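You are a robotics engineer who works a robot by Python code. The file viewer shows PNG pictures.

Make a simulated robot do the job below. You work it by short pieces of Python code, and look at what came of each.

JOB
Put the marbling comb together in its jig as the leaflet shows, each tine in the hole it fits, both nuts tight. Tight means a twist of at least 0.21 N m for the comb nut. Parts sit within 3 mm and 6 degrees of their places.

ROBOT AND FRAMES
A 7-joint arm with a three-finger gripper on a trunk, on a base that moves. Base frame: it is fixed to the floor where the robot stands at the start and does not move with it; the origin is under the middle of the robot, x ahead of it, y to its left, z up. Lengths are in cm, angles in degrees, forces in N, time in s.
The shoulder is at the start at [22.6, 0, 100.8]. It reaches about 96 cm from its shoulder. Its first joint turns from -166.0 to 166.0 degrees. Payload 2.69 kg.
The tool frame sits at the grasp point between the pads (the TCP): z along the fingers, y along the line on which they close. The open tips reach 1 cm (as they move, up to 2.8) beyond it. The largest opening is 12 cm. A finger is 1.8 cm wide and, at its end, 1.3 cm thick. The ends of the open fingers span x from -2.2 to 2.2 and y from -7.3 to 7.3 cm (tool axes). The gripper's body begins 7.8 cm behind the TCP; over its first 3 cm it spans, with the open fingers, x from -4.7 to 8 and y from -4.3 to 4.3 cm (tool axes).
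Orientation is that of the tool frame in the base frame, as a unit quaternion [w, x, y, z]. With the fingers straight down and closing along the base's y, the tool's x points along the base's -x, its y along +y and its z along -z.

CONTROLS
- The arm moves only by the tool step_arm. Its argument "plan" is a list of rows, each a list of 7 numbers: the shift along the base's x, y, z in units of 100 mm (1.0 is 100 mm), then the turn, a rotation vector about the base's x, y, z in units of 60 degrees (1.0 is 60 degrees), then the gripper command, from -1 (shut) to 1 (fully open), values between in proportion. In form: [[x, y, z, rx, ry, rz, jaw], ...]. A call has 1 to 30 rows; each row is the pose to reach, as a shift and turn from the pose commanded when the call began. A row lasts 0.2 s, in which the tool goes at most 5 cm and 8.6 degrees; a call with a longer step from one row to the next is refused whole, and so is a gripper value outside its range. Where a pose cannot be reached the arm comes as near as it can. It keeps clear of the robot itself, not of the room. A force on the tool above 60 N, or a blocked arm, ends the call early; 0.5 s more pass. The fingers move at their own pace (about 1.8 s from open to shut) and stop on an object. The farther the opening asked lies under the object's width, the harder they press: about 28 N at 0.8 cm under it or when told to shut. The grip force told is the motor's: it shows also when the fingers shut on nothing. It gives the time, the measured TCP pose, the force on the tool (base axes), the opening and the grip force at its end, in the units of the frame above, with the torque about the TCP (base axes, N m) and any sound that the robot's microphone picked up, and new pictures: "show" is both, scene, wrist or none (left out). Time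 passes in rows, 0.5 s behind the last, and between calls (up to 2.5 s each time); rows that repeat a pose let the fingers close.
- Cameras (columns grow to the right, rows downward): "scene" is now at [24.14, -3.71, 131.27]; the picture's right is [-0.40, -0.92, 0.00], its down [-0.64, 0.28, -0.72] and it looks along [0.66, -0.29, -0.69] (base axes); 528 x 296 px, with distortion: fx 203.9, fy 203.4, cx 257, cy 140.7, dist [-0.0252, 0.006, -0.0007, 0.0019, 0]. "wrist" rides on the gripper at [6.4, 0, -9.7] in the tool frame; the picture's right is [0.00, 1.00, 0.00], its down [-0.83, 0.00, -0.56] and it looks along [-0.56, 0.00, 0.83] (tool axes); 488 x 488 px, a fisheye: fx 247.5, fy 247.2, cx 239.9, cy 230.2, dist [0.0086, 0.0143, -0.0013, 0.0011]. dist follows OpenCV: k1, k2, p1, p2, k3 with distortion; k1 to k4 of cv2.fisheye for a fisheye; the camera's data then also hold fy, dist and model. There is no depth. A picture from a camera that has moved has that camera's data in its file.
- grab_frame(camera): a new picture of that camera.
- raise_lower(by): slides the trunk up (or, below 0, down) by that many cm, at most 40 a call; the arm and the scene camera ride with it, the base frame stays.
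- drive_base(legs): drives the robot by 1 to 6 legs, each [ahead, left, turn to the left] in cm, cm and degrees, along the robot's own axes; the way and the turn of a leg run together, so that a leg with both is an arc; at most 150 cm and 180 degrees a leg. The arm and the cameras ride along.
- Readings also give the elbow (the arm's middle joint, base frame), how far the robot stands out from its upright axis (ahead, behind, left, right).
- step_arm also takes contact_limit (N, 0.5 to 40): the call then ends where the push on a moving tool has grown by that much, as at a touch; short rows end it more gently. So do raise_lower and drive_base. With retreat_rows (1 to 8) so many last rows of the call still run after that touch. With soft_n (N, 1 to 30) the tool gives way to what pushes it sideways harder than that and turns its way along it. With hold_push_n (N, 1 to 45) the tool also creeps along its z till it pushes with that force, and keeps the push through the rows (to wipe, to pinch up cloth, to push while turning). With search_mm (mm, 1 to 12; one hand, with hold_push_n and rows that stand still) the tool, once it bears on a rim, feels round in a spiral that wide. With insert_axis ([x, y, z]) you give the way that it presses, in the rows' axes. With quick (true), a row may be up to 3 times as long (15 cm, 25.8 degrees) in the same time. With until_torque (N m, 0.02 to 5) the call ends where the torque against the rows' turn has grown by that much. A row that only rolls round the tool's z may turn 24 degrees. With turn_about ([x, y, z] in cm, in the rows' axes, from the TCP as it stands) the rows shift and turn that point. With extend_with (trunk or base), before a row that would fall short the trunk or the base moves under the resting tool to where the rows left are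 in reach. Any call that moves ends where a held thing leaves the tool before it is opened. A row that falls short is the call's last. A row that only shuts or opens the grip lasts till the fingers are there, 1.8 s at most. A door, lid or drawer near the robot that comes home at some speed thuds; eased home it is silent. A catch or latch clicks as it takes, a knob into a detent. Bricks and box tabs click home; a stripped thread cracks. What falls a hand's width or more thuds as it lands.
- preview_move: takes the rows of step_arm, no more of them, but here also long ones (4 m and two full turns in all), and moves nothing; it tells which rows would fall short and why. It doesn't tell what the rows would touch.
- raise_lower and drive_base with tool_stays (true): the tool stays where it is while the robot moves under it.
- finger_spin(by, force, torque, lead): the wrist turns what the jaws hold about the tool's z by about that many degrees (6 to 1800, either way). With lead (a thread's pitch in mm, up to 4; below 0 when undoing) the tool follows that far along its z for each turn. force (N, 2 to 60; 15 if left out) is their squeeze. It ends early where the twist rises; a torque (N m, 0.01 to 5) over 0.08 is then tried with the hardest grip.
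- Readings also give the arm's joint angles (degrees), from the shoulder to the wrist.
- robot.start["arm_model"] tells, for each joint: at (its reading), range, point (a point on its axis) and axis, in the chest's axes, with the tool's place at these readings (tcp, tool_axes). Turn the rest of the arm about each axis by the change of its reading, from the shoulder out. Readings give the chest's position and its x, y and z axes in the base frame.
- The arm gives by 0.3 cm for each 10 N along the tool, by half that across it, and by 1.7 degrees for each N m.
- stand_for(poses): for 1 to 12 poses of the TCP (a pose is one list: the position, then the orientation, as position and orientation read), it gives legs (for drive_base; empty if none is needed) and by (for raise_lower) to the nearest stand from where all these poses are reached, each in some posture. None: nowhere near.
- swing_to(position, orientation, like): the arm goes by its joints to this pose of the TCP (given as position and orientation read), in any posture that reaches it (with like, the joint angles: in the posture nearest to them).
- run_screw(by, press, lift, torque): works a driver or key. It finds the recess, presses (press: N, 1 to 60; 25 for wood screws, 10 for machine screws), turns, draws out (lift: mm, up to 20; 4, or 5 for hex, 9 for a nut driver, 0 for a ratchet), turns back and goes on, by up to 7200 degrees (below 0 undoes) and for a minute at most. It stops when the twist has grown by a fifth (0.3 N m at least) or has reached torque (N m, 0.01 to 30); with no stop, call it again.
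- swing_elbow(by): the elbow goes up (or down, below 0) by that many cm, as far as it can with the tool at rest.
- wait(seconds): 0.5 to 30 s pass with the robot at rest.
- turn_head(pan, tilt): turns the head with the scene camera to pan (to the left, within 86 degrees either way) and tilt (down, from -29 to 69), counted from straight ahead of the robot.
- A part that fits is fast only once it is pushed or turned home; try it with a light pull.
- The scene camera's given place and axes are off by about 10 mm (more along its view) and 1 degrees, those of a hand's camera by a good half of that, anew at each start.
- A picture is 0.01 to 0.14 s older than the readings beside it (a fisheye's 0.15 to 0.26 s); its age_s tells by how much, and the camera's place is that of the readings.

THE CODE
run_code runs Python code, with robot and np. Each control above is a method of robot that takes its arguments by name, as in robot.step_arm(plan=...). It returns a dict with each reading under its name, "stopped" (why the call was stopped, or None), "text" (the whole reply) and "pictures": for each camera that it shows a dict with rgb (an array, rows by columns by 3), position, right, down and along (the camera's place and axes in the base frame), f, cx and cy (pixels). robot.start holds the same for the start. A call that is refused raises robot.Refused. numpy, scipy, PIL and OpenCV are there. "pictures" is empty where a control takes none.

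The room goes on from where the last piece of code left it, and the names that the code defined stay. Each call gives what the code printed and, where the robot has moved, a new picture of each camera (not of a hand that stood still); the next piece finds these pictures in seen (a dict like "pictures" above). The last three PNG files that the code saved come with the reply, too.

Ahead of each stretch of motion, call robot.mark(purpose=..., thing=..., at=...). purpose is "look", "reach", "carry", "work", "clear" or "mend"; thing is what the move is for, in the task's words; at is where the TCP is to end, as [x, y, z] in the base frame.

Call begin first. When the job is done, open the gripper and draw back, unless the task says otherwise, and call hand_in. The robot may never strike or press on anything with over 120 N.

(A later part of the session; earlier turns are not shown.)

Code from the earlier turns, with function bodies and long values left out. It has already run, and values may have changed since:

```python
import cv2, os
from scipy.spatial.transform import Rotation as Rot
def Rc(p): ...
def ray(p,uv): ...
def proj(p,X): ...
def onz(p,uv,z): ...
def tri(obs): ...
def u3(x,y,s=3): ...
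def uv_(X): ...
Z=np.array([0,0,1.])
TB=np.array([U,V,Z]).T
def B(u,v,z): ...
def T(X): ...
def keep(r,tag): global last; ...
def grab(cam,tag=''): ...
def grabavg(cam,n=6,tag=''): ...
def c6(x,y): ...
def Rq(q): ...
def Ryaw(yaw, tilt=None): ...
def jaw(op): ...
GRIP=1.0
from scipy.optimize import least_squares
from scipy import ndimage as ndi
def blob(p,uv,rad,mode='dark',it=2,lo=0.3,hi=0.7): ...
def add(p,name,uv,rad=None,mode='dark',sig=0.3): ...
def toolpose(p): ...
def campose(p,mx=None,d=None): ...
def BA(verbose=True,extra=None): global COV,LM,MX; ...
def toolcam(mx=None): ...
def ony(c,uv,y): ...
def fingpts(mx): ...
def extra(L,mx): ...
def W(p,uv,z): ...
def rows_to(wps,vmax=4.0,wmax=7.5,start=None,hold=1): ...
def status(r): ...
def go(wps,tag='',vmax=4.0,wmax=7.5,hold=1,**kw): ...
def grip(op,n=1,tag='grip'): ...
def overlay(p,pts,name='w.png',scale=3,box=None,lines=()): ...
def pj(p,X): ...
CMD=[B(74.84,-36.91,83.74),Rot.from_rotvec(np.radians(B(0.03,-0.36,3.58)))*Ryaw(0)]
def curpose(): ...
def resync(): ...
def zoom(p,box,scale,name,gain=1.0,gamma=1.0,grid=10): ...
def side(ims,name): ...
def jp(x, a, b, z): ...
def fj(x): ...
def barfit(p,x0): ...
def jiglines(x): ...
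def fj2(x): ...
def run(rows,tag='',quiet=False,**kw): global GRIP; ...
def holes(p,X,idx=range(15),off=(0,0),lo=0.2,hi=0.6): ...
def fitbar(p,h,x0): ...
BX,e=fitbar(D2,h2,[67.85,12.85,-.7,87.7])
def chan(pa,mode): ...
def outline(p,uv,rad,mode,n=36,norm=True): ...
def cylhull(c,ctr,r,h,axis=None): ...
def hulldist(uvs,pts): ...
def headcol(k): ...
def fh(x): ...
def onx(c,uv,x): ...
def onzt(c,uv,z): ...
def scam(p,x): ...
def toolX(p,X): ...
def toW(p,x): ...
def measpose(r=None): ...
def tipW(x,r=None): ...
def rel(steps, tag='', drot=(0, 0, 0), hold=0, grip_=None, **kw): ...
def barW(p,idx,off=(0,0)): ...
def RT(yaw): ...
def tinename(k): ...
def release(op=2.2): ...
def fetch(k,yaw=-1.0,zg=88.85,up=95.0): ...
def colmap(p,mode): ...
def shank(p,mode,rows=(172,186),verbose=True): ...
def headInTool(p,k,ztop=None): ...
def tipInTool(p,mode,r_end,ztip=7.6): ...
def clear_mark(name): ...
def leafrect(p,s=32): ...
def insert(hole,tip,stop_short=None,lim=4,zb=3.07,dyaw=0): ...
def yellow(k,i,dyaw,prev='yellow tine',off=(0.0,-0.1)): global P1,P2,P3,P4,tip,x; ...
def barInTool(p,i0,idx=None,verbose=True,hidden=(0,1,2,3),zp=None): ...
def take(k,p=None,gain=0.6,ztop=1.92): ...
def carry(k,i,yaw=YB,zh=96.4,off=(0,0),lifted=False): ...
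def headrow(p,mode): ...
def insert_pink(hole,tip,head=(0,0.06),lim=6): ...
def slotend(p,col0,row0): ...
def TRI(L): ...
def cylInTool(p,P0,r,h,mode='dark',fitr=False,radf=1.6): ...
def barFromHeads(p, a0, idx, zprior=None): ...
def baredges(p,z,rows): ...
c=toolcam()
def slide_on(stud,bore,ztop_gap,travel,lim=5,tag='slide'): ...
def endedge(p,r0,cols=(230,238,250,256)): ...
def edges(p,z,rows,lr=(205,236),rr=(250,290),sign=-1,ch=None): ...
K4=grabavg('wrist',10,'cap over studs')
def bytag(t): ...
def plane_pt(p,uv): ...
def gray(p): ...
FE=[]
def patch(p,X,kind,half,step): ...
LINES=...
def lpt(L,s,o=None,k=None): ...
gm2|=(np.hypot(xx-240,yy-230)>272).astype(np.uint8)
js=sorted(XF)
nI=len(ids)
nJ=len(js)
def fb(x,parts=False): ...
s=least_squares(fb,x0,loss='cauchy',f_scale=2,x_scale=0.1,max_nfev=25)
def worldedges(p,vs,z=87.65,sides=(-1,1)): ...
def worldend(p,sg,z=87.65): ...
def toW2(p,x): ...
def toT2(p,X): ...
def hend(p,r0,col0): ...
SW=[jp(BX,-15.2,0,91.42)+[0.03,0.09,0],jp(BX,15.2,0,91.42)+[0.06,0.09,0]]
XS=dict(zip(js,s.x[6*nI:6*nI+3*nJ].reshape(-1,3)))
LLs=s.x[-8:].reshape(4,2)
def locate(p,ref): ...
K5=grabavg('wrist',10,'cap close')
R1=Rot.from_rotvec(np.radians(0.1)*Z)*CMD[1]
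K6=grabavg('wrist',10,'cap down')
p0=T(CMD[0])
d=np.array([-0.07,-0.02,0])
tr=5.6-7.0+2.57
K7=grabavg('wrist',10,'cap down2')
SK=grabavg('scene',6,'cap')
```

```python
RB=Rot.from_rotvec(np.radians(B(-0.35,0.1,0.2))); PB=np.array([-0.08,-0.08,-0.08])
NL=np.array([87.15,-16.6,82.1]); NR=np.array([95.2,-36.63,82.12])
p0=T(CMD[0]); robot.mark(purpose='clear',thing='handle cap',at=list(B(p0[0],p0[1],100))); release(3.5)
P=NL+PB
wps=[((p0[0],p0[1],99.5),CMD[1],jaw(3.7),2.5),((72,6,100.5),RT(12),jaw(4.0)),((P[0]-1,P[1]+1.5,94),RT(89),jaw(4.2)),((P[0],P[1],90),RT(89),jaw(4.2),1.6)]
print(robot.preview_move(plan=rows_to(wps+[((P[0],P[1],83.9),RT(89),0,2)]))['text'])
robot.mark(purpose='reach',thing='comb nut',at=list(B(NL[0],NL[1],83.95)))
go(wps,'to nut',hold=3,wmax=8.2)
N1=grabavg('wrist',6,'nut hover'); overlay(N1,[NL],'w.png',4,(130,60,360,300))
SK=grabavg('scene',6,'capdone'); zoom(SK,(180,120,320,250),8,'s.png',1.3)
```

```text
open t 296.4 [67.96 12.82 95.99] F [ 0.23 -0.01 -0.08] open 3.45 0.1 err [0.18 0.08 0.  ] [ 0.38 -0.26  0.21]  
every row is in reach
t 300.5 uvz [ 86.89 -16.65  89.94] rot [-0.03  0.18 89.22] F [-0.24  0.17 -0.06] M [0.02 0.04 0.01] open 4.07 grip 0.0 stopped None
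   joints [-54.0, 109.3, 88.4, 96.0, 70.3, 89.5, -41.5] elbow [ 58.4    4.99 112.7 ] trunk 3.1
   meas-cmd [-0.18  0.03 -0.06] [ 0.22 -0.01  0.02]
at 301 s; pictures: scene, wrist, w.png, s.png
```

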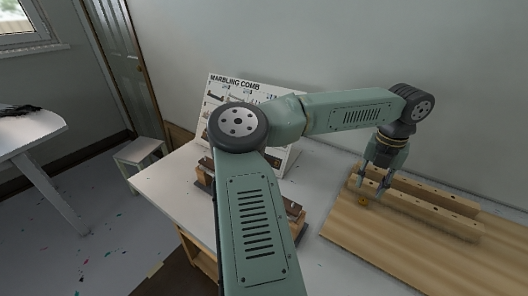

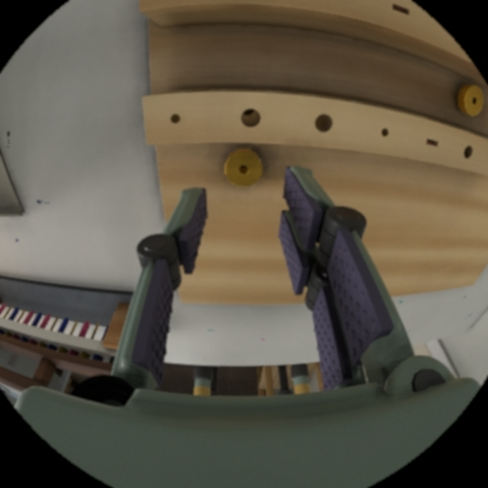

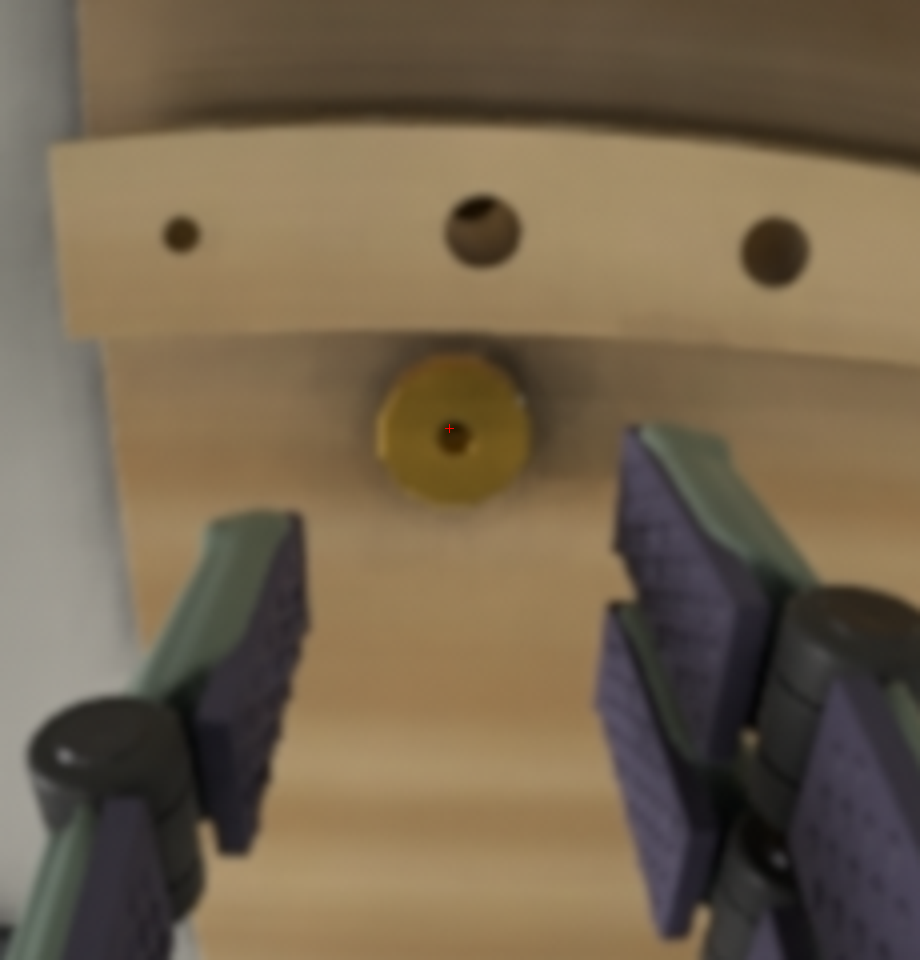

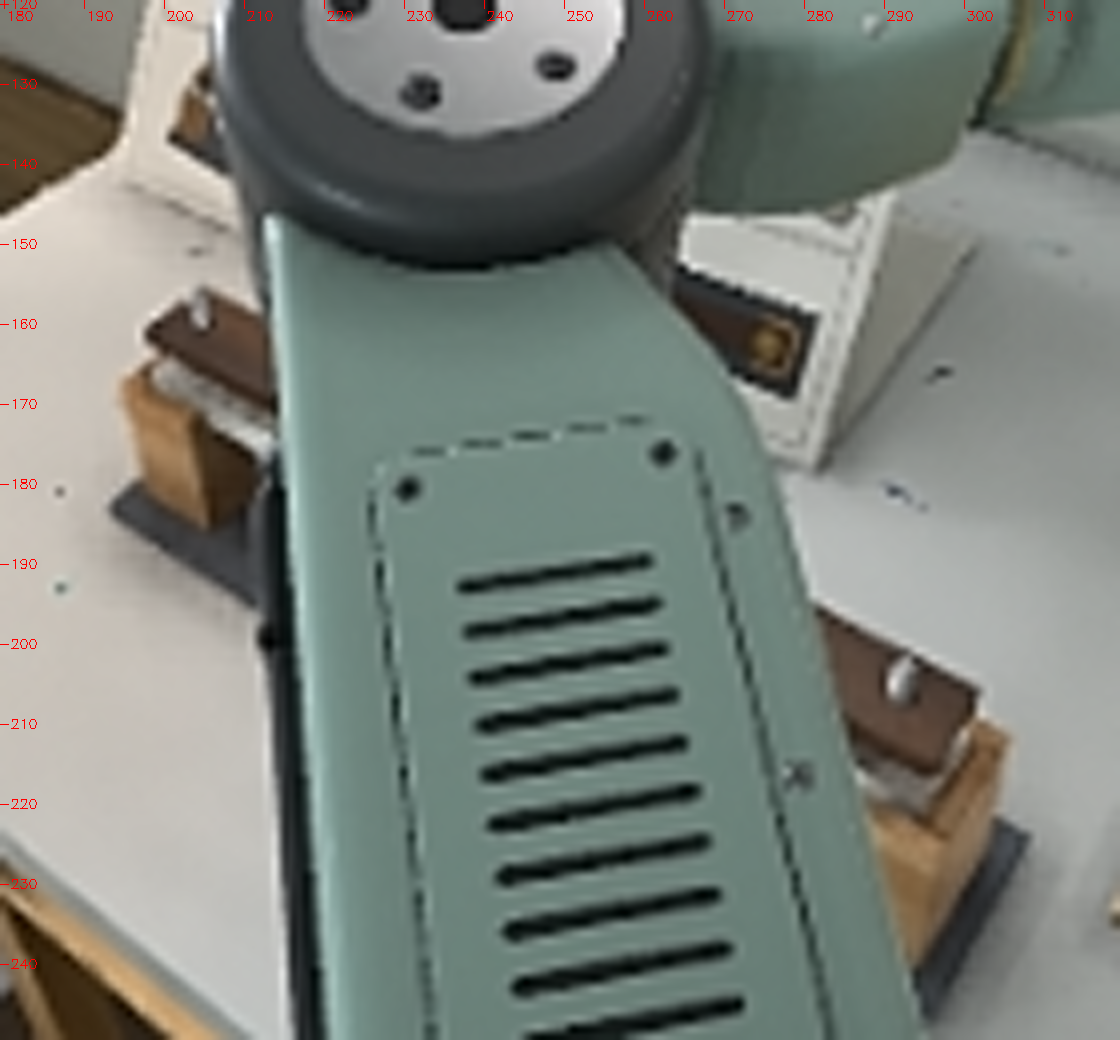

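```python
b=blob(N1,(243.2,168.8),8); X=onzt(c,b,7.85)[0]; print(b,X,'rack edge',onzt(c,(243,142.3),4.3))
p0=T(CMD[0]); d=T(CMD[1].apply([X[0],X[1]-0.03,0]))
go([(np.r_[(p0+d)[:2],87],CMD[1],jaw(4.0),1.6),(np.r_[(p0+d)[:2],83.87],CMD[1],jaw(3.9),1.2)],'down',hold=2,quiet=True)
N2=grabavg('wrist',6,'nut pre'); b=blob(N2,(245,211),10); print(b,[onzt(c,b,z)[0] for z in (1.7,1.8)]); zoom(N2,(205,165,285,250),10,'w.png',1.6)
```

```text
[243.   168.66] [0.13 0.01 7.85] rack edge [[ 2.95 -0.11  4.3 ]]
down t 302.2 [ 87.17 -16.66  83.84] F [ 0.06 -0.06 -0.15] open 3.9 0.1 err [-0.04  0.   -0.03] [0.26 0.35 0.02]  
[245.61 212.32] [array([-0.02,  0.04,  1.7 ]), array([-0.08,  0.05,  1.8 ])]
at 302 s; pictures: scene, wrist, w.png
```

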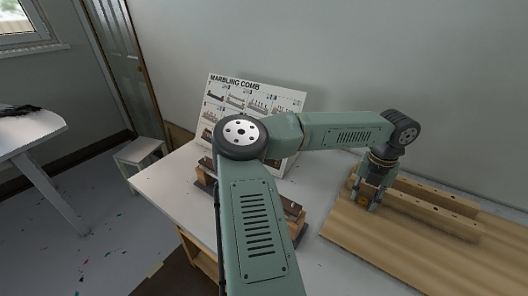

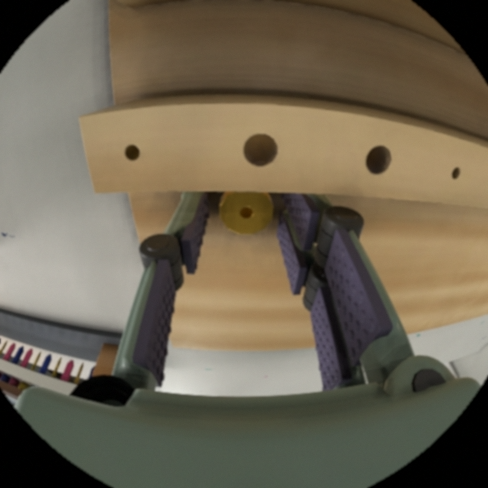

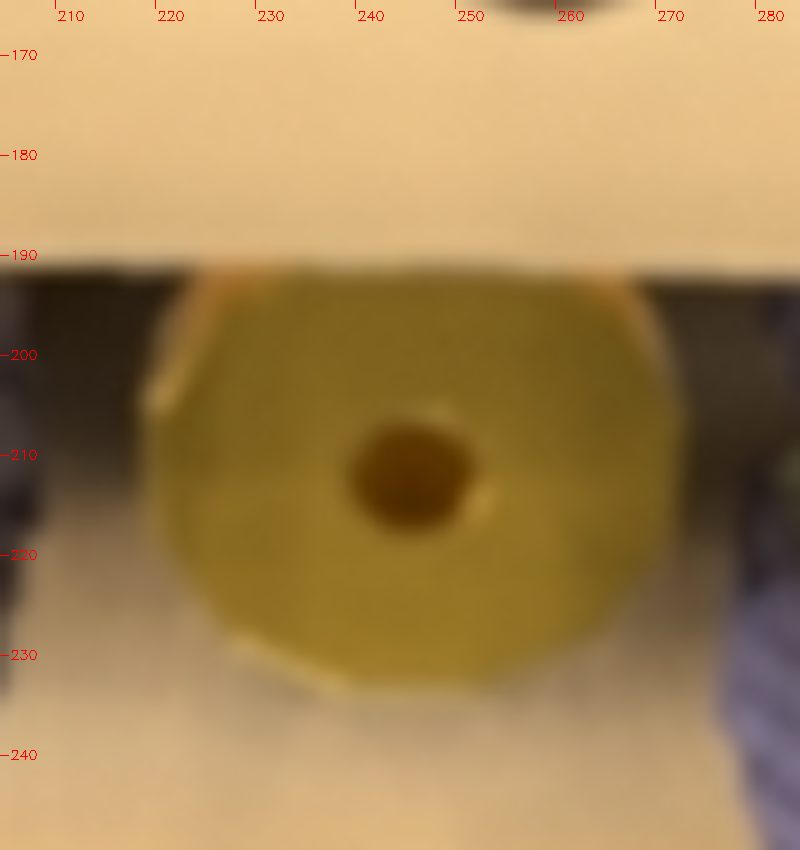

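```python
grip(1.9)
N3=grabavg('wrist',6,'nut held'); assert 2.5<last['opening']<3.0
b=blob(N3,(245.5,212),10); print('bore',b,onzt(c,b,1.75))
SL=SW[1].copy(); P=SL+PB; p0=T(CMD[0])
wps=[((p0[0]-0.1,p0[1],89.5),CMD[1],GRIP,2.2),((83,-10,95),RT(100),GRIP),((76.5,20,98),RT(160),GRIP),((P[0],P[1],97.2),RT(179.4),GRIP,2.5),((P[0],P[1],95.5),RT(179.4),GRIP,0.7)]
print(robot.preview_move(plan=rows_to(wps,wmax=8.2))['text'])
robot.mark(purpose='carry',thing='comb nut',at=list(B(SL[0],SL[1],94.4)))
go(wps,'nut hover',hold=3,wmax=8.2)
N4=grabavg('wrist',10,'nut over stud'); overlay(N4,[SL,SL-[0,0,1.5]],'w.png',8,(195,120,295,260),[[jp(BX,12,-1.6,89.92)+[.06,.09,0],jp(BX,17,-1.6,89.92)+[.06,.09,0],jp(BX,17,1.6,89.92)+[.06,.09,0],jp(BX,12,1.6,89.92)+[.06,.09,0]]])
```

```text
t 303.4 uvz [ 87.16 -16.54  84.05] rot [ 0.21  0.32 89.22] F [0.15 0.21 0.7 ] M [ 0.03 -0.02  0.  ] open 2.68 grip 27.5 stopped None
   joints [-53.6, 105.3, 93.4, 98.2, 75.0, 84.8, -42.7] elbow [ 58.71   5.8  109.79] trunk 3.1
   meas-cmd [-0.04  0.12  0.18] [0.29 0.24 0.02]
bore [244.66 212.09] [[-0.03 -0.    1.75]]
every row is in reach
t 308.5 uvz [68.07 28.02 95.33] rot [  0.3    0.45 179.4 ] F [ 0.2   0.02 -0.67] M [-0.02  0.03  0.  ] open 2.68 grip 27.6 stopped None
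   joints [-95.8, 111.2, 88.5, 75.3, 69.5, 97.0, -70.6] elbow [ 35.51  13.46 113.33] trunk 3.1
   meas-cmd [ 0.08 -0.05 -0.17] [ 0.07  0.09 -0.2 ]
at 309 s; pictures: scene, wrist, w.png
```

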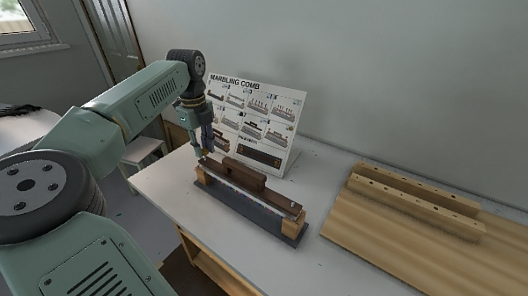

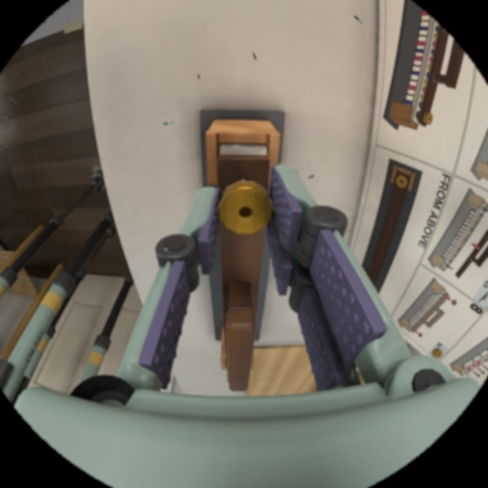

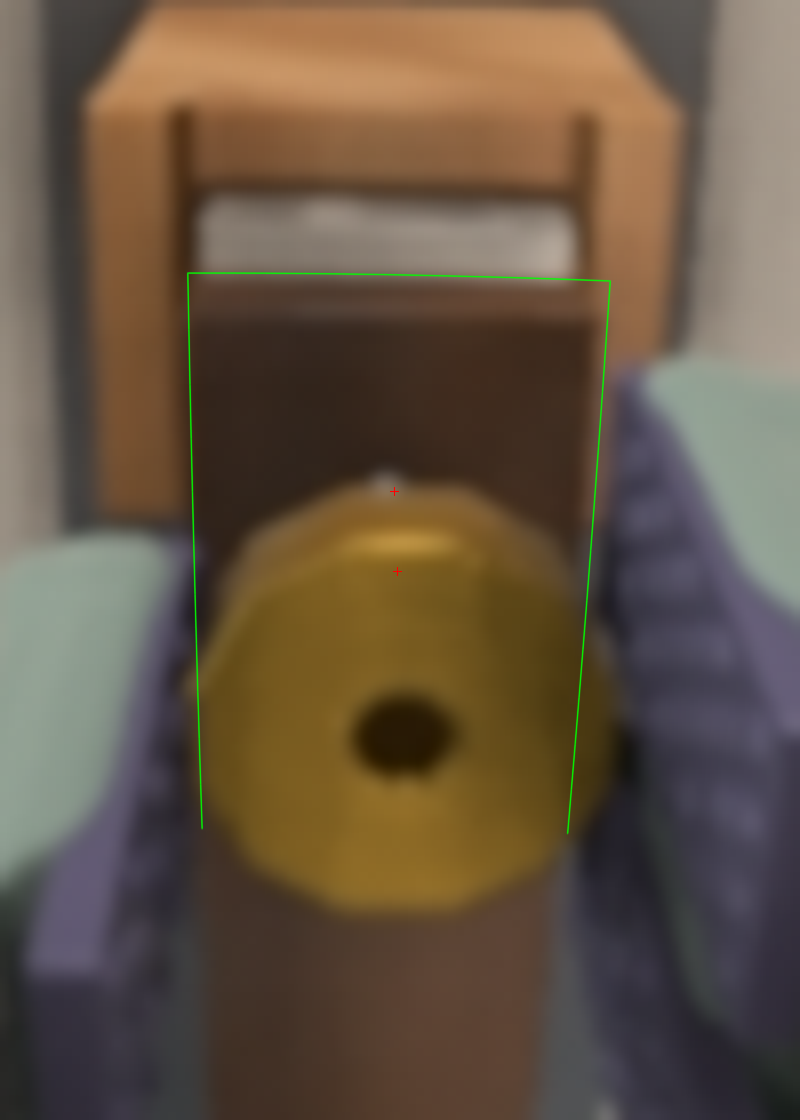

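```python
locate(N4,K4); st=toT2(N4,SL); print('stud top in tool',st)
zc=st[2]+1.5
print('stud foot near edge',onzt(c,(243.0,178.6),zc)-[0.3,0,0])
print('bar end',onzt(c,endedge(N4,144.5,(228,236,248,256)),st[2]+3.72)[:,0]-1.87, edges(N4,st[2]+3.72,[148,151],(212,228),(258,275),1).T)
g=gray(N4); ys=np.arange(156,164,0.1); ye=ys[np.argmin(np.gradient(ndi.gaussian_filter1d(np.mean([ndi.map_coordinates(g,[ys,ys*0+k],order=3) for k in (230,240,250,258)],0),5)))]; print('cap end',ye,onzt(c,(244,ye),zc)-[1.7,0,0])
b=blob(N4,(245,211.5),10); print('bore',b,onzt(c,b,1.75))
o=outline(N4,b,33,'gold',72,norm=False); o=o[o[:,1]>205]
for z in (1.65,1.75,1.85):
    A=onzt(c,o,z); q=least_squares(lambda x:np.hypot(A[:,0]-x[0],A[:,1]-x[1])-x[2],[0,0,1.4],loss='cauchy',f_scale=0.03); print(z,q.x)
print('bottom near edge',onx(c,(245,180.3),1.35),'top near edge',onx(c,(245,187),1.35),'far',onx(c,(245,233.8),-1.38))
```

```text
located 25 [6] med 1.52 [69.34 28.28 96.11]
stud top in tool [ 0.01 -0.91  4.77]
stud foot near edge [[-0.32 -0.01  6.27]]
bar end [-0.08 -0.08 -0.17 -0.11] [[  1.54   1.31]
 [ -0.03  -0.02]
 [  3.39   3.43]
 [219.4  219.3 ]
 [266.1  266.3 ]]
cap end 159.2999999999998 [[-0.36  0.02  6.27]]
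bore [245.16 211.47] [[0.   0.02 1.75]]
1.65 [0.07 0.01 1.35]
1.75 [0.01 0.02 1.36]
1.85 [-0.04  0.02  1.37]
bottom near edge [[ 1.35 -0.    2.63]] top near edge [[ 1.35 -0.02  1.77]] far [[-1.38  0.05  1.76]]
at 309 s; pictures: none, as the robot has not moved
```

```python
N4['d']=np.zeros(6); zs=4.0
print('stud foot near edge',onzt(c,(243.0,178.6),zs+1.5)-[0.3,0,0])
print('bar end',onzt(c,endedge(N4,144.5,(228,236,248,256)),zs+3.72)[:,0]-1.87, edges(N4,zs+3.72,[148,151],(212,228),(258,275),1).T)
print('cap end',onzt(c,(244,ye),zs+1.5)-[1.7,0,0])
print('cap edges',edges(N4,zs+1.5,[163,168,173,245,255,265],(212,228),(256,275),-1).T)
print('reading',toolX(N4,SL))
```

```text
stud foot near edge [[-0.01 -0.03  5.5 ]]
bar end [0.11 0.11 0.03 0.08] [[  1.74   1.52]
 [ -0.04  -0.03]
 [  3.24   3.28]
 [219.4  219.3 ]
 [266.1  266.3 ]]
cap end [[-0.11  0.    5.5 ]]
cap edges [[  1.36   1.03   0.69  -4.99  -5.96  -6.99]
 [ -0.08  -0.08  -0.08  -0.02  -0.01   0.3 ]
 [  3.27   3.27   3.26   3.18   3.21   3.83]
 [216.1  216.3  216.5  220.2  220.5  221.  ]
 [269.   268.7  268.3  262.8  262.2  269.  ]]
reading [0.16 0.01 3.91]
at 309 s; pictures: none, as the robot has not moved
```

```python
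p0=T(CMD[0]); d=T(CMD[1].apply([0.03,-0.05,0]))
r=go([(p0+d+[0,0,-0.5],CMD[1],GRIP,0.25),(p0+d+[0,0,-1.9],CMD[1],GRIP,0.12)],'nut down',hold=0,contact_limit=4)
print('went',p0[2]-T(CMD[0])[2])
N5=grabavg('wrist',10,'nut on tip'); zoom(N5,(195,120,295,260),8,'w.png',1.3)
def barz(p,rows,z0=7,**kw):
    E=edges(p,z0,rows,(205,228),(258,282),1); z=(z0+9.19)*3.26/E[:,2].mean()-9.19; return z,edges(p,z,rows,(205,228),(258,282),1)
```

```text
t 311.9 uvz [68.01 28.37 93.53] rot [  0.3    0.45 179.4 ] F [ 0.73 -1.   -0.6 ] M [-0.05 -0.04  0.02] open 2.68 grip 26.9 stopped None
   joints [-96.3, 109.9, 89.3, 76.9, 70.3, 95.4, -71.1] elbow [ 35.19  13.88 112.43] trunk 3.1
   meas-cmd [ 0.08  0.26 -0.07] [ 0.07  0.09 -0.2 ]
went 1.9000991110235361
at 312 s; pictures: scene, wrist, w.png
```

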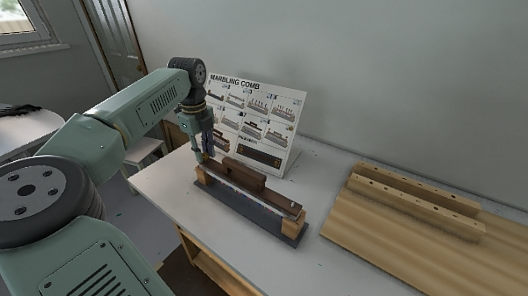

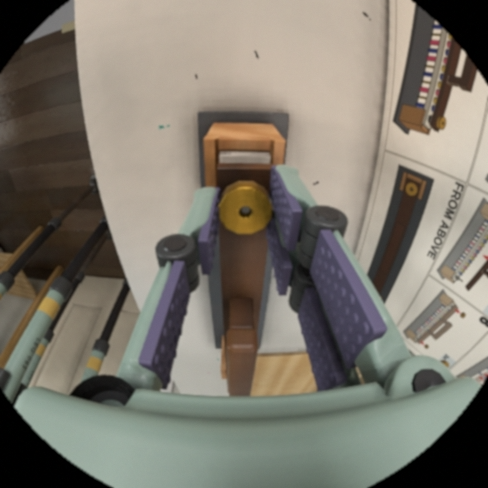

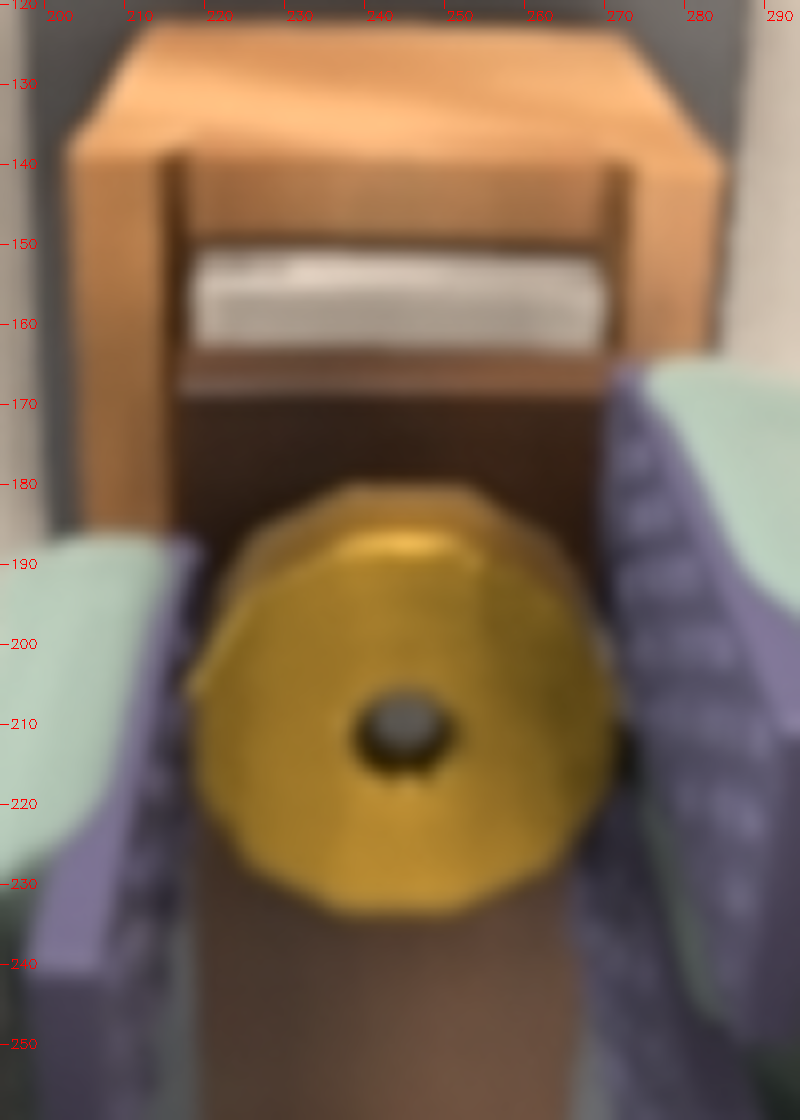

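```python
p0=T(CMD[0])
r=go([(p0+[0,-0.02,-0.75],CMD[1],GRIP,0.1)],'nut down',hold=0,contact_limit=4)
print('went',p0[2]-T(CMD[0])[2])
N6=grabavg('wrist',10,'nut on thread'); zoom(N6,(195,120,295,260),8,'w.png',1.3)
def capgap(p,r0):
    # height of the cap's top in tool axes from its end edge, given the stud on the tool axis
    g=gray(p); ys=np.arange(r0-5,r0+5,0.05); ye=ys[np.argmin(np.gradient(ndi.gaussian_filter1d(np.mean([ndi.map_coordinates(g,[ys,ys*0+k],order=3) for k in (228,236,244,252,260)],0),10)))]
    return ye,onx(c,(244,ye),1.6)[0]
print(capgap(N4,159),capgap(N5,169),capgap(N6,171))
```

```text
t 313.4 uvz [67.94 28.1  93.44] rot [  0.4   0.6 179.4] F [-1.86 -2.82  0.8 ] M [-0.09  0.05  0.02] open 2.68 grip 26.7 stopped stopped in row 5: the force on the tool changed by as much as was asked; the commanded pose now lies on the row's line, as far along as the tool got
   joints [-96.2, 109.8, 89.4, 76.8, 70.4, 95.4, -71.1] elbow [ 34.99  13.68 112.61] trunk 3.1
   > stopped in row 5: the force on the tool changed by as much as was asked; the commanded pose now lies on the row's line, as far along as the tool got
   meas-cmd [ 0. -0.  0.] [-0.03  0.16 -0.2 ]
went 0.15995600794897769
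(np.float64(154.8500000000002), array([1.6 , 0.02, 6.43])) (np.float64(168.9000000000011), array([ 1.6 , -0.04,  3.68])) (np.float64(170.10000000000093), array([ 1.6 , -0.04,  3.48]))
at 313 s; pictures: scene, wrist, w.png
```

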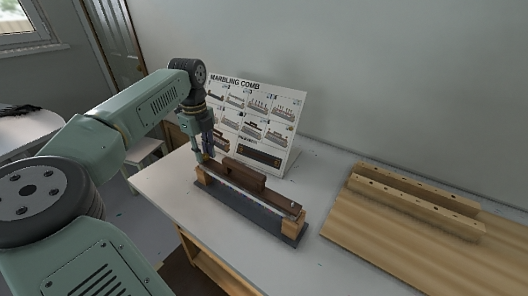

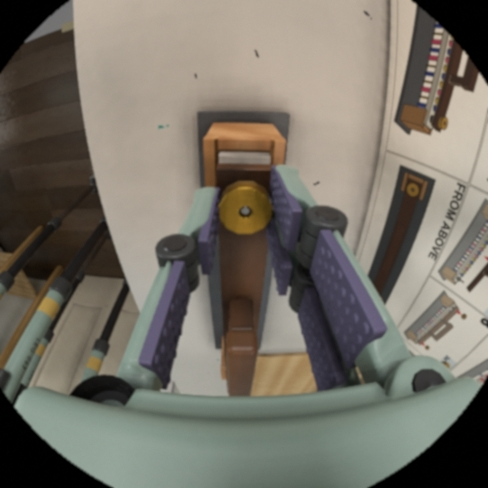

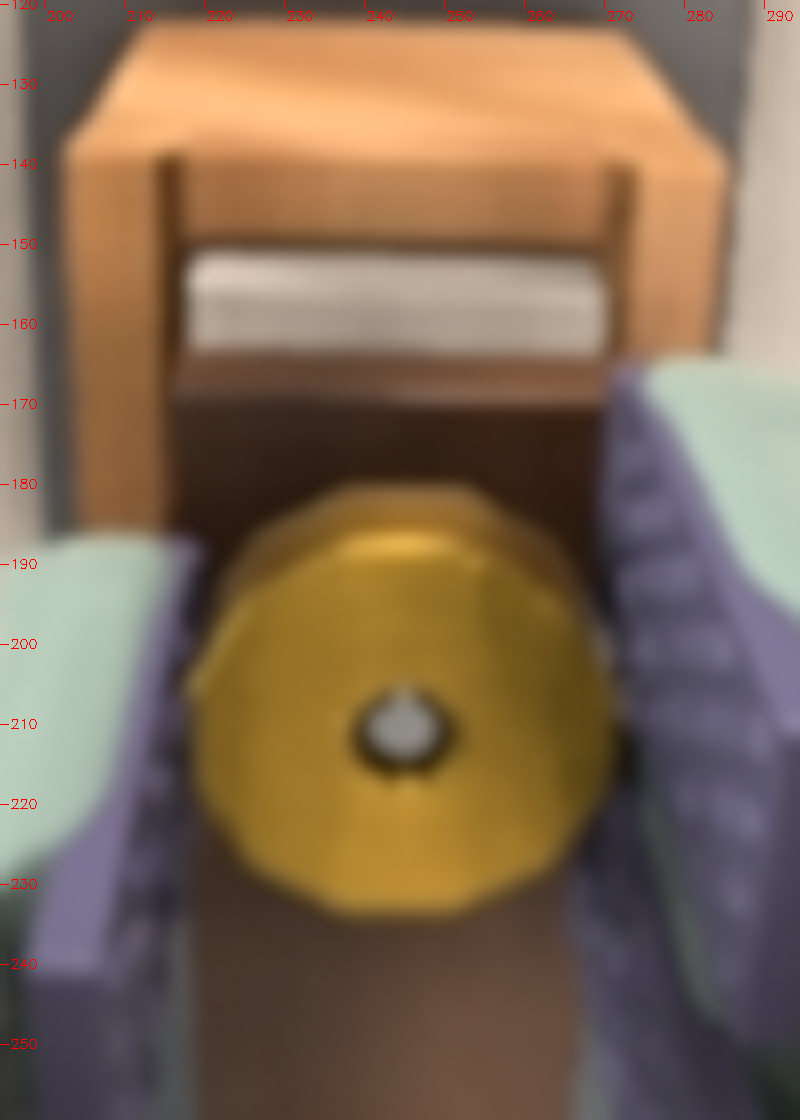

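```python
print([l for l in last['text'].split('\n') if 'allow' in l],T(Rq(last['orientation']).apply([0,0,1]))*57.3,T(CMD[1].apply([0,0,1]))*57.3)
def roll_rows(deg,step=15):
    n=int(np.ceil(abs(deg)/step)); ax=Rq(last['orientation']).apply([0,0,1]); f=np.r_[0.5,np.ones(n-1),0.5]; a=np.cumsum(f)/f.sum()*deg
    return [[0,0,0]+[float(v) for v in ax*t/60]+[GRIP] for t in a]
def studrow(p,r0=211):
    a=p['avg']; f=a[...,2]-0.3*a[...,0]; ys,xs=np.mgrid[int(r0)-9:int(r0)+10,236:255]; v=f[ys,xs]; w=np.clip((v-np.median(v))/(v.max()-np.median(v))-0.4,0,0.4); return np.array([(w*xs).sum(),(w*ys).sum()])/w.sum()
print(studrow(N5),studrow(N6))
robot.mark(purpose='work',thing='comb nut',at=list(B(SL[0],SL[1],92.9)))
r=run(roll_rows(225),'turn',hold_push_n=4,until_torque=0.2)
N7=grabavg('wrist',10,'nut turned'); zoom(N7,(195,150,295,260),8,'w.png',1.3); print(studrow(N7))
```

```text
["joints allow a turn about the tool's z of: [240.0, -40.0]"] [ -0.26  -0.38 -57.3 ] [ -0.1   -0.35 -57.3 ]
[245.21 209.54] [244.91 210.37]
t 316.9 uvz [68.01 28.01 93.39] rot [ -0.33  -0.06 -45.23] F [-1.3  -3.67  2.6 ] M [-0.15  0.07  0.04] open 2.68 grip 27.2 stopped None
   joints [-95.3, 100.2, 77.6, 77.3, 82.3, 104.4, 151.0] elbow [ 35.73  15.29 107.63] trunk 3.1
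   meas-cmd [0. 0. 0.] [0. 0. 0.]
[244.93 211.02]
at 317 s; pictures: scene, wrist, w.png
```

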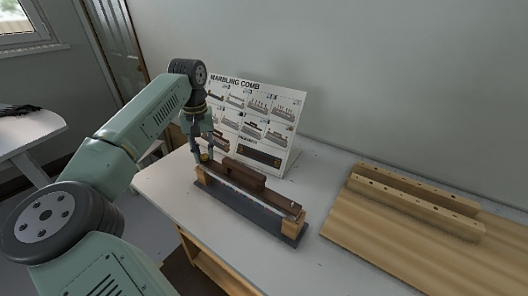

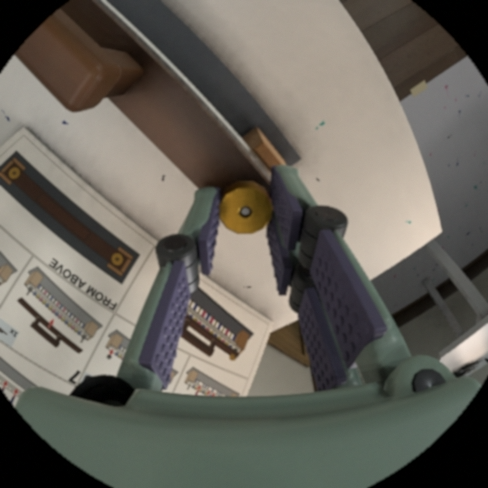

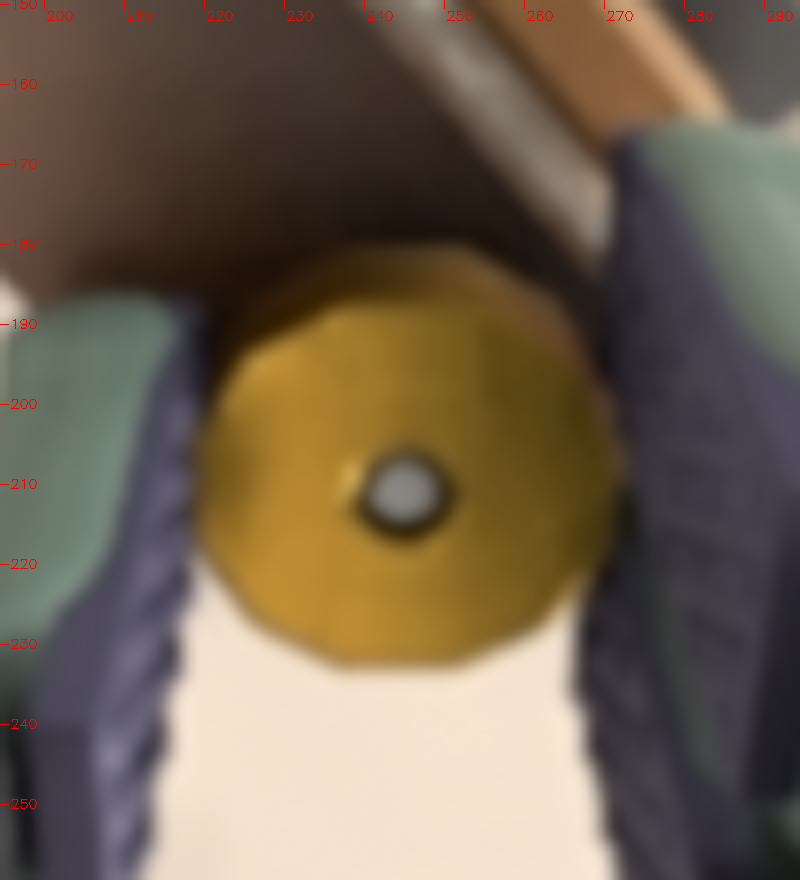

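```python
p0=T(CMD[0])
r=go([(p0+[-0.03,-0.07,0.3],CMD[1],GRIP,0.1)],'pull',hold=2,contact_limit=8)
N8=grabavg('wrist',10,'nut pulled'); print(studrow(N8))
```

```text
t 318.6 uvz [68.01 28.02 93.4 ] rot [ -0.46   0.16 -45.34] F [-1.27 -5.06 -4.34] M [-0.02  0.04  0.03] open 2.68 grip 26.7 stopped None
   joints [-95.6, 102.5, 80.1, 77.0, 79.5, 102.6, 151.5] elbow [ 35.48  14.93 108.6 ] trunk 3.1
   meas-cmd [ 0.04  0.08 -0.29] [-0.03  0.25 -0.11]
[244.95 211.05]
at 319 s; pictures: scene, wrist
```

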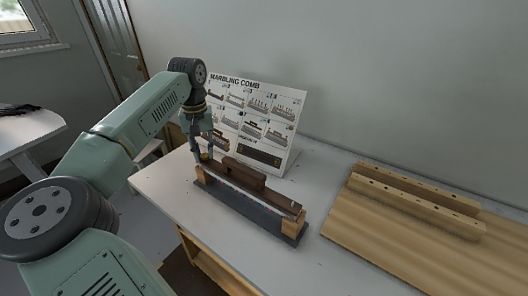

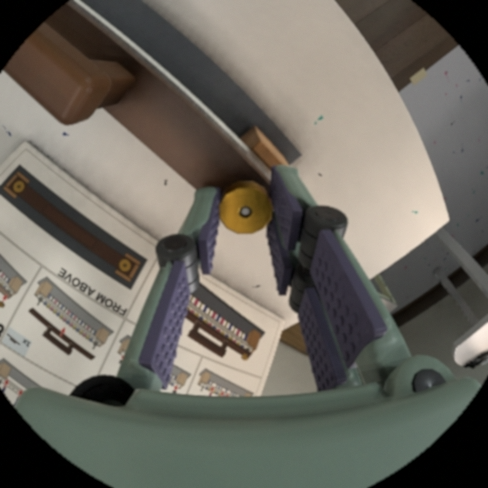

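```python
r=keep(robot.finger_spin(by=360,force=15,torque=0.28,lead=1.0),'spin'); status(r); resync(); GRIP=jaw(r['opening'])
N9=grabavg('wrist',10,'nut spun'); zoom(N9,(195,150,295,260),8,'w.png',1.3); print(studrow(N9))
```

```text
t 354.1 uvz [68.   28.03 93.2 ] rot [ -0.52   0.49 -45.45] F [-0.06 -0.06  0.06] M [ 0.02  0.01 -0.01] open 4.08 grip 0.1 stopped None
   joints [-95.4, 101.8, 79.5, 77.2, 80.5, 103.3, 151.5] elbow [ 35.5   15.15 108.39] trunk 3.4
   > fingers rolled: 360.0
   > strokes: 5
[245.37 212.68]
at 354 s; pictures: scene, wrist, w.png
```

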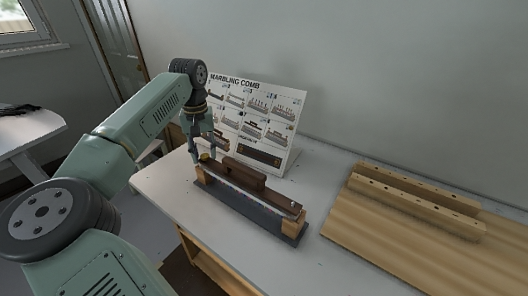

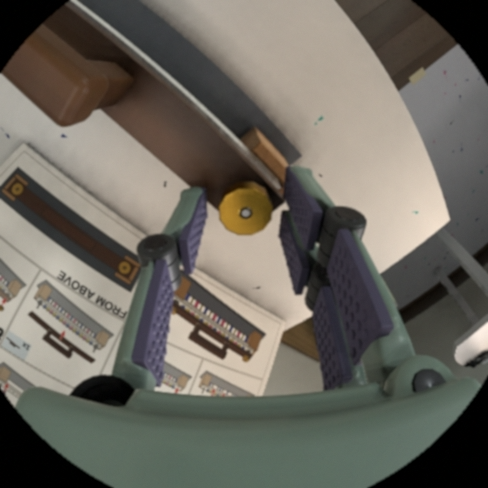

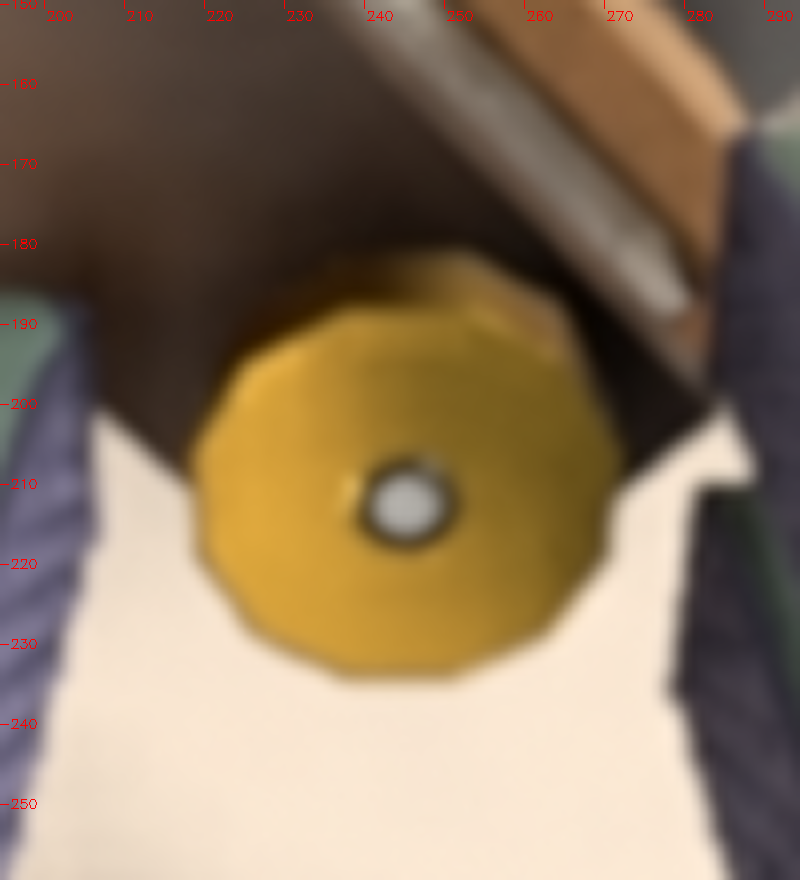

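```python
def j7(): return last['joint angles'][6]
def axis_(): return CMD[1].apply([0,0,1])
def roll(deg,step,g,dz=0,pre=(),post=(),**kw):
    n=int(np.ceil(abs(deg)/step)); ax=axis_(); f=np.r_[0.5,np.ones(n-1),0.5]; a=np.cumsum(f)/f.sum()*deg
    rows=[[0,0,dz/10,0,0,0,q] for q in pre]+[[0,0,dz/10]+[float(v) for v in ax*t/60]+[g] for t in a]
    rows+=[rows[-1][:6]+[q] for q in post]
    return rows
def nutinfo(tag):
    p=grabavg('wrist',8,tag); sr=studrow(p,213); o=outline(p,(245,211),33,'gold',72,norm=False); o=o[o[:,1]>205]
    A=onzt(c,o,1.75); q=least_squares(lambda x:np.hypot(A[:,0]-x[0],A[:,1]-x[1])-x[2],[0,0,1.4],loss='cauchy',f_scale=0.03).x
    print('   stud px',sr,'nut',q,'stud above nut',round((sr[1]-proj(c,[q[0],q[1],1.75])[0][1])/9.5,2)); return p
nutinfo('n')
# square the tool on the way back
Rfix=Rot.align_vectors([[0,0,-1]],[axis_()])[0]; print(np.degrees(Rfix.magnitude()))
robot.mark(purpose='work',thing='comb nut',at=list(B(SL[0],SL[1],92.9)))
rows=roll(-300,23,jaw(3.6),post=(jaw(2.2),))
r=run(rows,'back',quiet=True); print(j7())
r=run(roll(315,20,GRIP)+[],'turn',until_torque=0.1); Na=nutinfo('n1'); zoom(Na,(195,150,295,260),7,'w.png',1.3)
```

```text
stud px [245.37 212.68] nut [-0.08  0.01  1.31] stud above nut -0.03
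0.6972948924557101
back t 358.3 [67.99 27.99 93.22] F [ 0.81 -0.64  0.8 ] open 2.67 13.5 err [-0.01 -0.04  0.02] [-0.09 -0.09  0.04]  
-146.0
t 362.5 uvz [68.06 28.02 93.18] rot [ -0.33   0.8  -60.49] F [-0.2  -0.84 -0.1 ] M [ 0.06 -0.01 -0.03] open 2.67 grip 12.6 stopped None
   joints [-95.3, 101.7, 79.4, 77.4, 80.9, 103.3, 166.3] elbow [ 35.81  15.27 108.22] trunk 3.4
   meas-cmd [ 0.06 -0.01 -0.02] [ 0.39  0.18 -0.04]
   stud px [245.74 212.02] nut [0.03 0.05 1.39] stud above nut 0.1
at 363 s; pictures: scene, wrist, w.png
```

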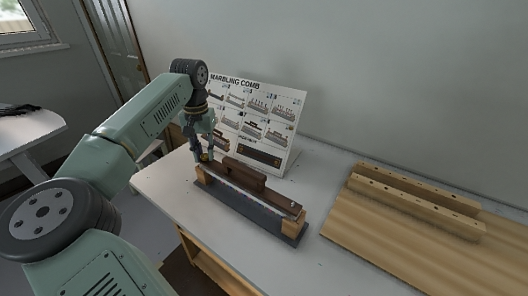

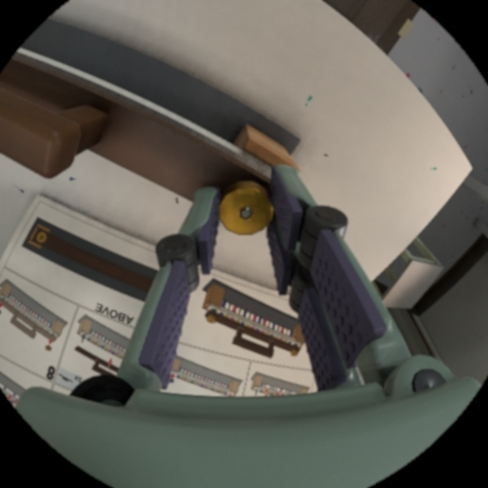

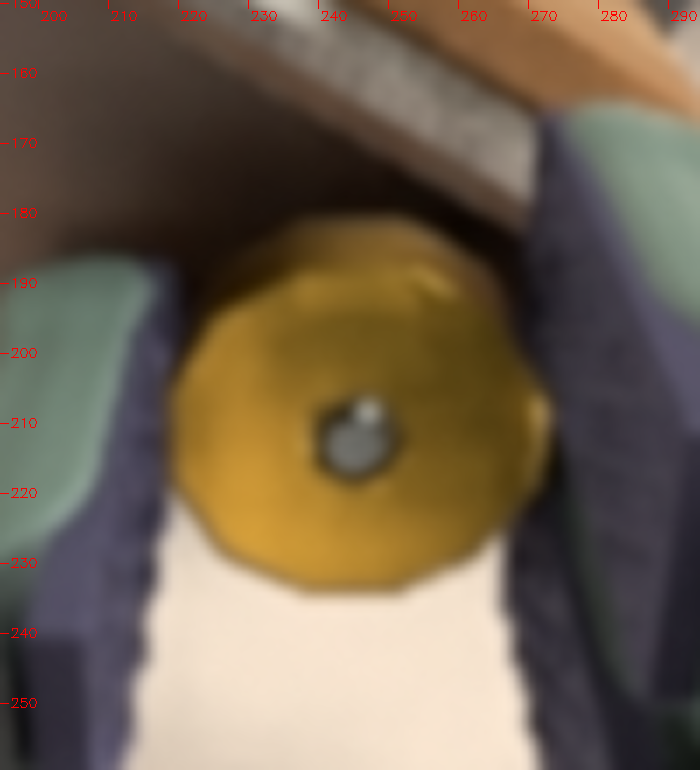

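```python
def stroke(back,fwd,step,dz=-0.08,ut=0.08):
    run(roll(-back,23,jaw(3.6),dz=dz,pre=(jaw(3.6),),post=(jaw(2.2),)),'back',quiet=True); a0=j7()
    r=run(roll(fwd,step,GRIP),'turn',until_torque=ut); print('   turned',round(j7()-a0,1)); return r
r=stroke(330,330,15); Na=nutinfo('n2'); zoom(Na,(195,150,295,260),7,'w.png',1.3)
SK=grabavg('scene',8,'nut'); zoom(SK,(190,140,225,175),24,'s.png',1.3)
```

```text
back t 368.2 [68.03 27.99 93.25] F [0.52 0.32 2.  ] open 2.67 12.8 err [ 0.03 -0.04  0.13] [ 0.06 -0.1   0.01]  
t 373.4 uvz [68.03 27.94 93.14] rot [ -0.43   0.43 -60.6 ] F [0.63 0.58 0.6 ] M [-0.04  0.01  0.06] open 2.67 grip 13.7 stopped None
   joints [-95.1, 101.1, 78.5, 77.1, 81.4, 104.2, 166.4] elbow [ 35.76  15.4  107.68] trunk 3.4
   meas-cmd [ 0.03 -0.08  0.02] [ 0.13 -0.07 -0.15]
   turned 327.3
   stud px [245.77 211.29] nut [0.09 0.04 1.38] stud above nut 0.14
at 373 s; pictures: scene, wrist, w.png, s.png
```

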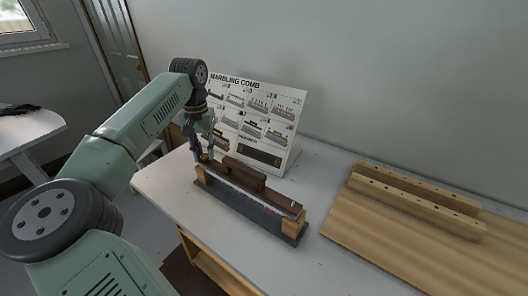

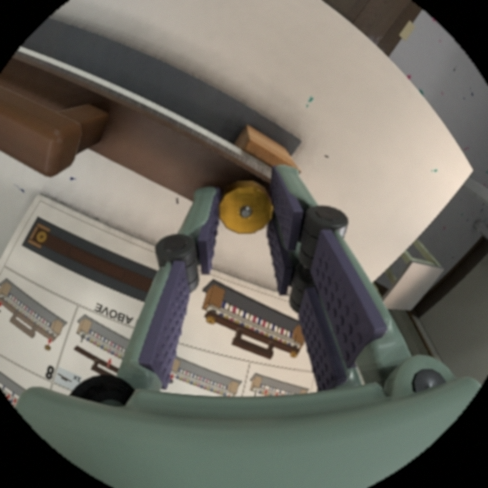

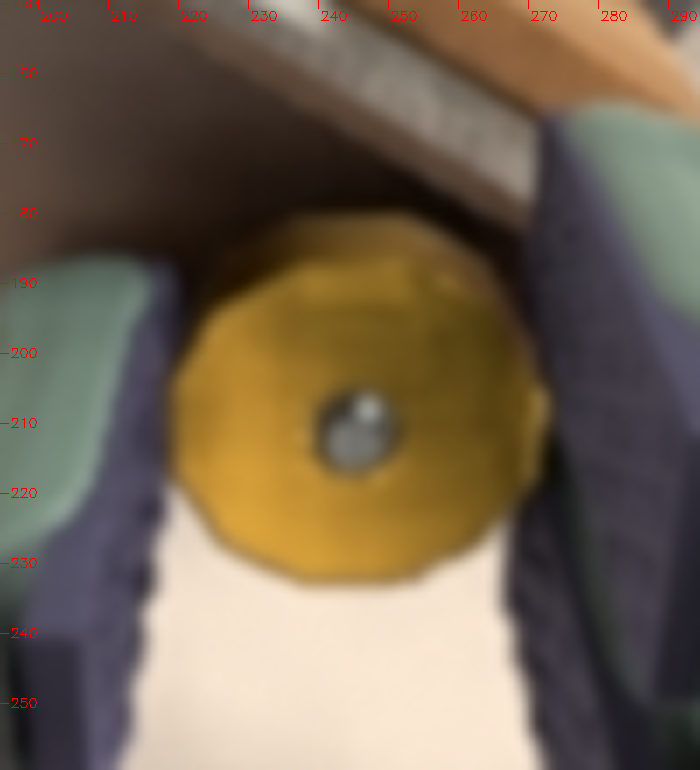

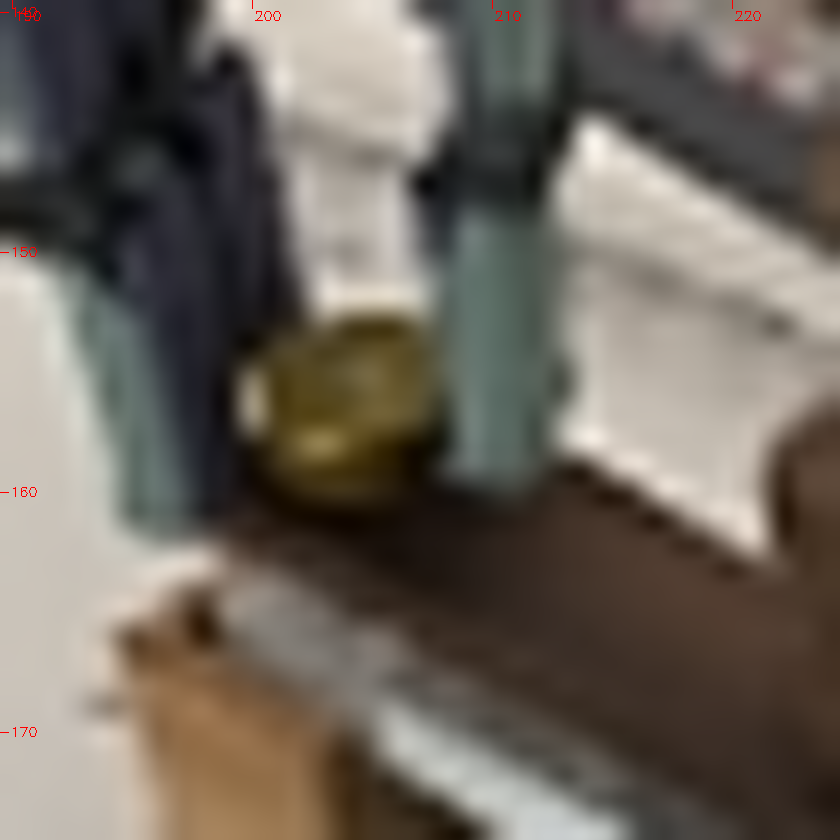

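```python
r=stroke(330,228,8,dz=-0.1,ut=0.1); Na=nutinfo('n3'); zoom(Na,(195,150,295,260),7,'w.png',1.3)
```

```text
back t 378.1 [68.04 28.01 93.08] F [ 0.17 -0.15  0.7 ] open 2.67 13.3 err [ 0.04 -0.02  0.06] [-0.16 -0.14  0.01]  
t 384.4 uvz [67.89 28.08 92.94] rot [ 0.17  0.46 54.15] F [-0.63 -0.58  0.9 ] M [ 0.04 -0.02 -0.07] open 2.67 grip 13.2 stopped stopped in row 29: the torque grew by the amount asked; the commanded pose is now the measured one
   joints [-95.9, 103.3, 81.6, 77.8, 78.7, 101.3, 51.9] elbow [ 35.3   14.92 108.86] trunk 3.4
   > stopped in row 29: the torque grew by the amount asked; the commanded pose is now the measured one
   meas-cmd [0. 0. 0.] [0. 0. 0.]
   turned 212.1
   stud px [244.5  214.78] nut [-0.02  0.01  1.42] stud above nut 0.32
at 384 s; pictures: scene, wrist, w.png
```

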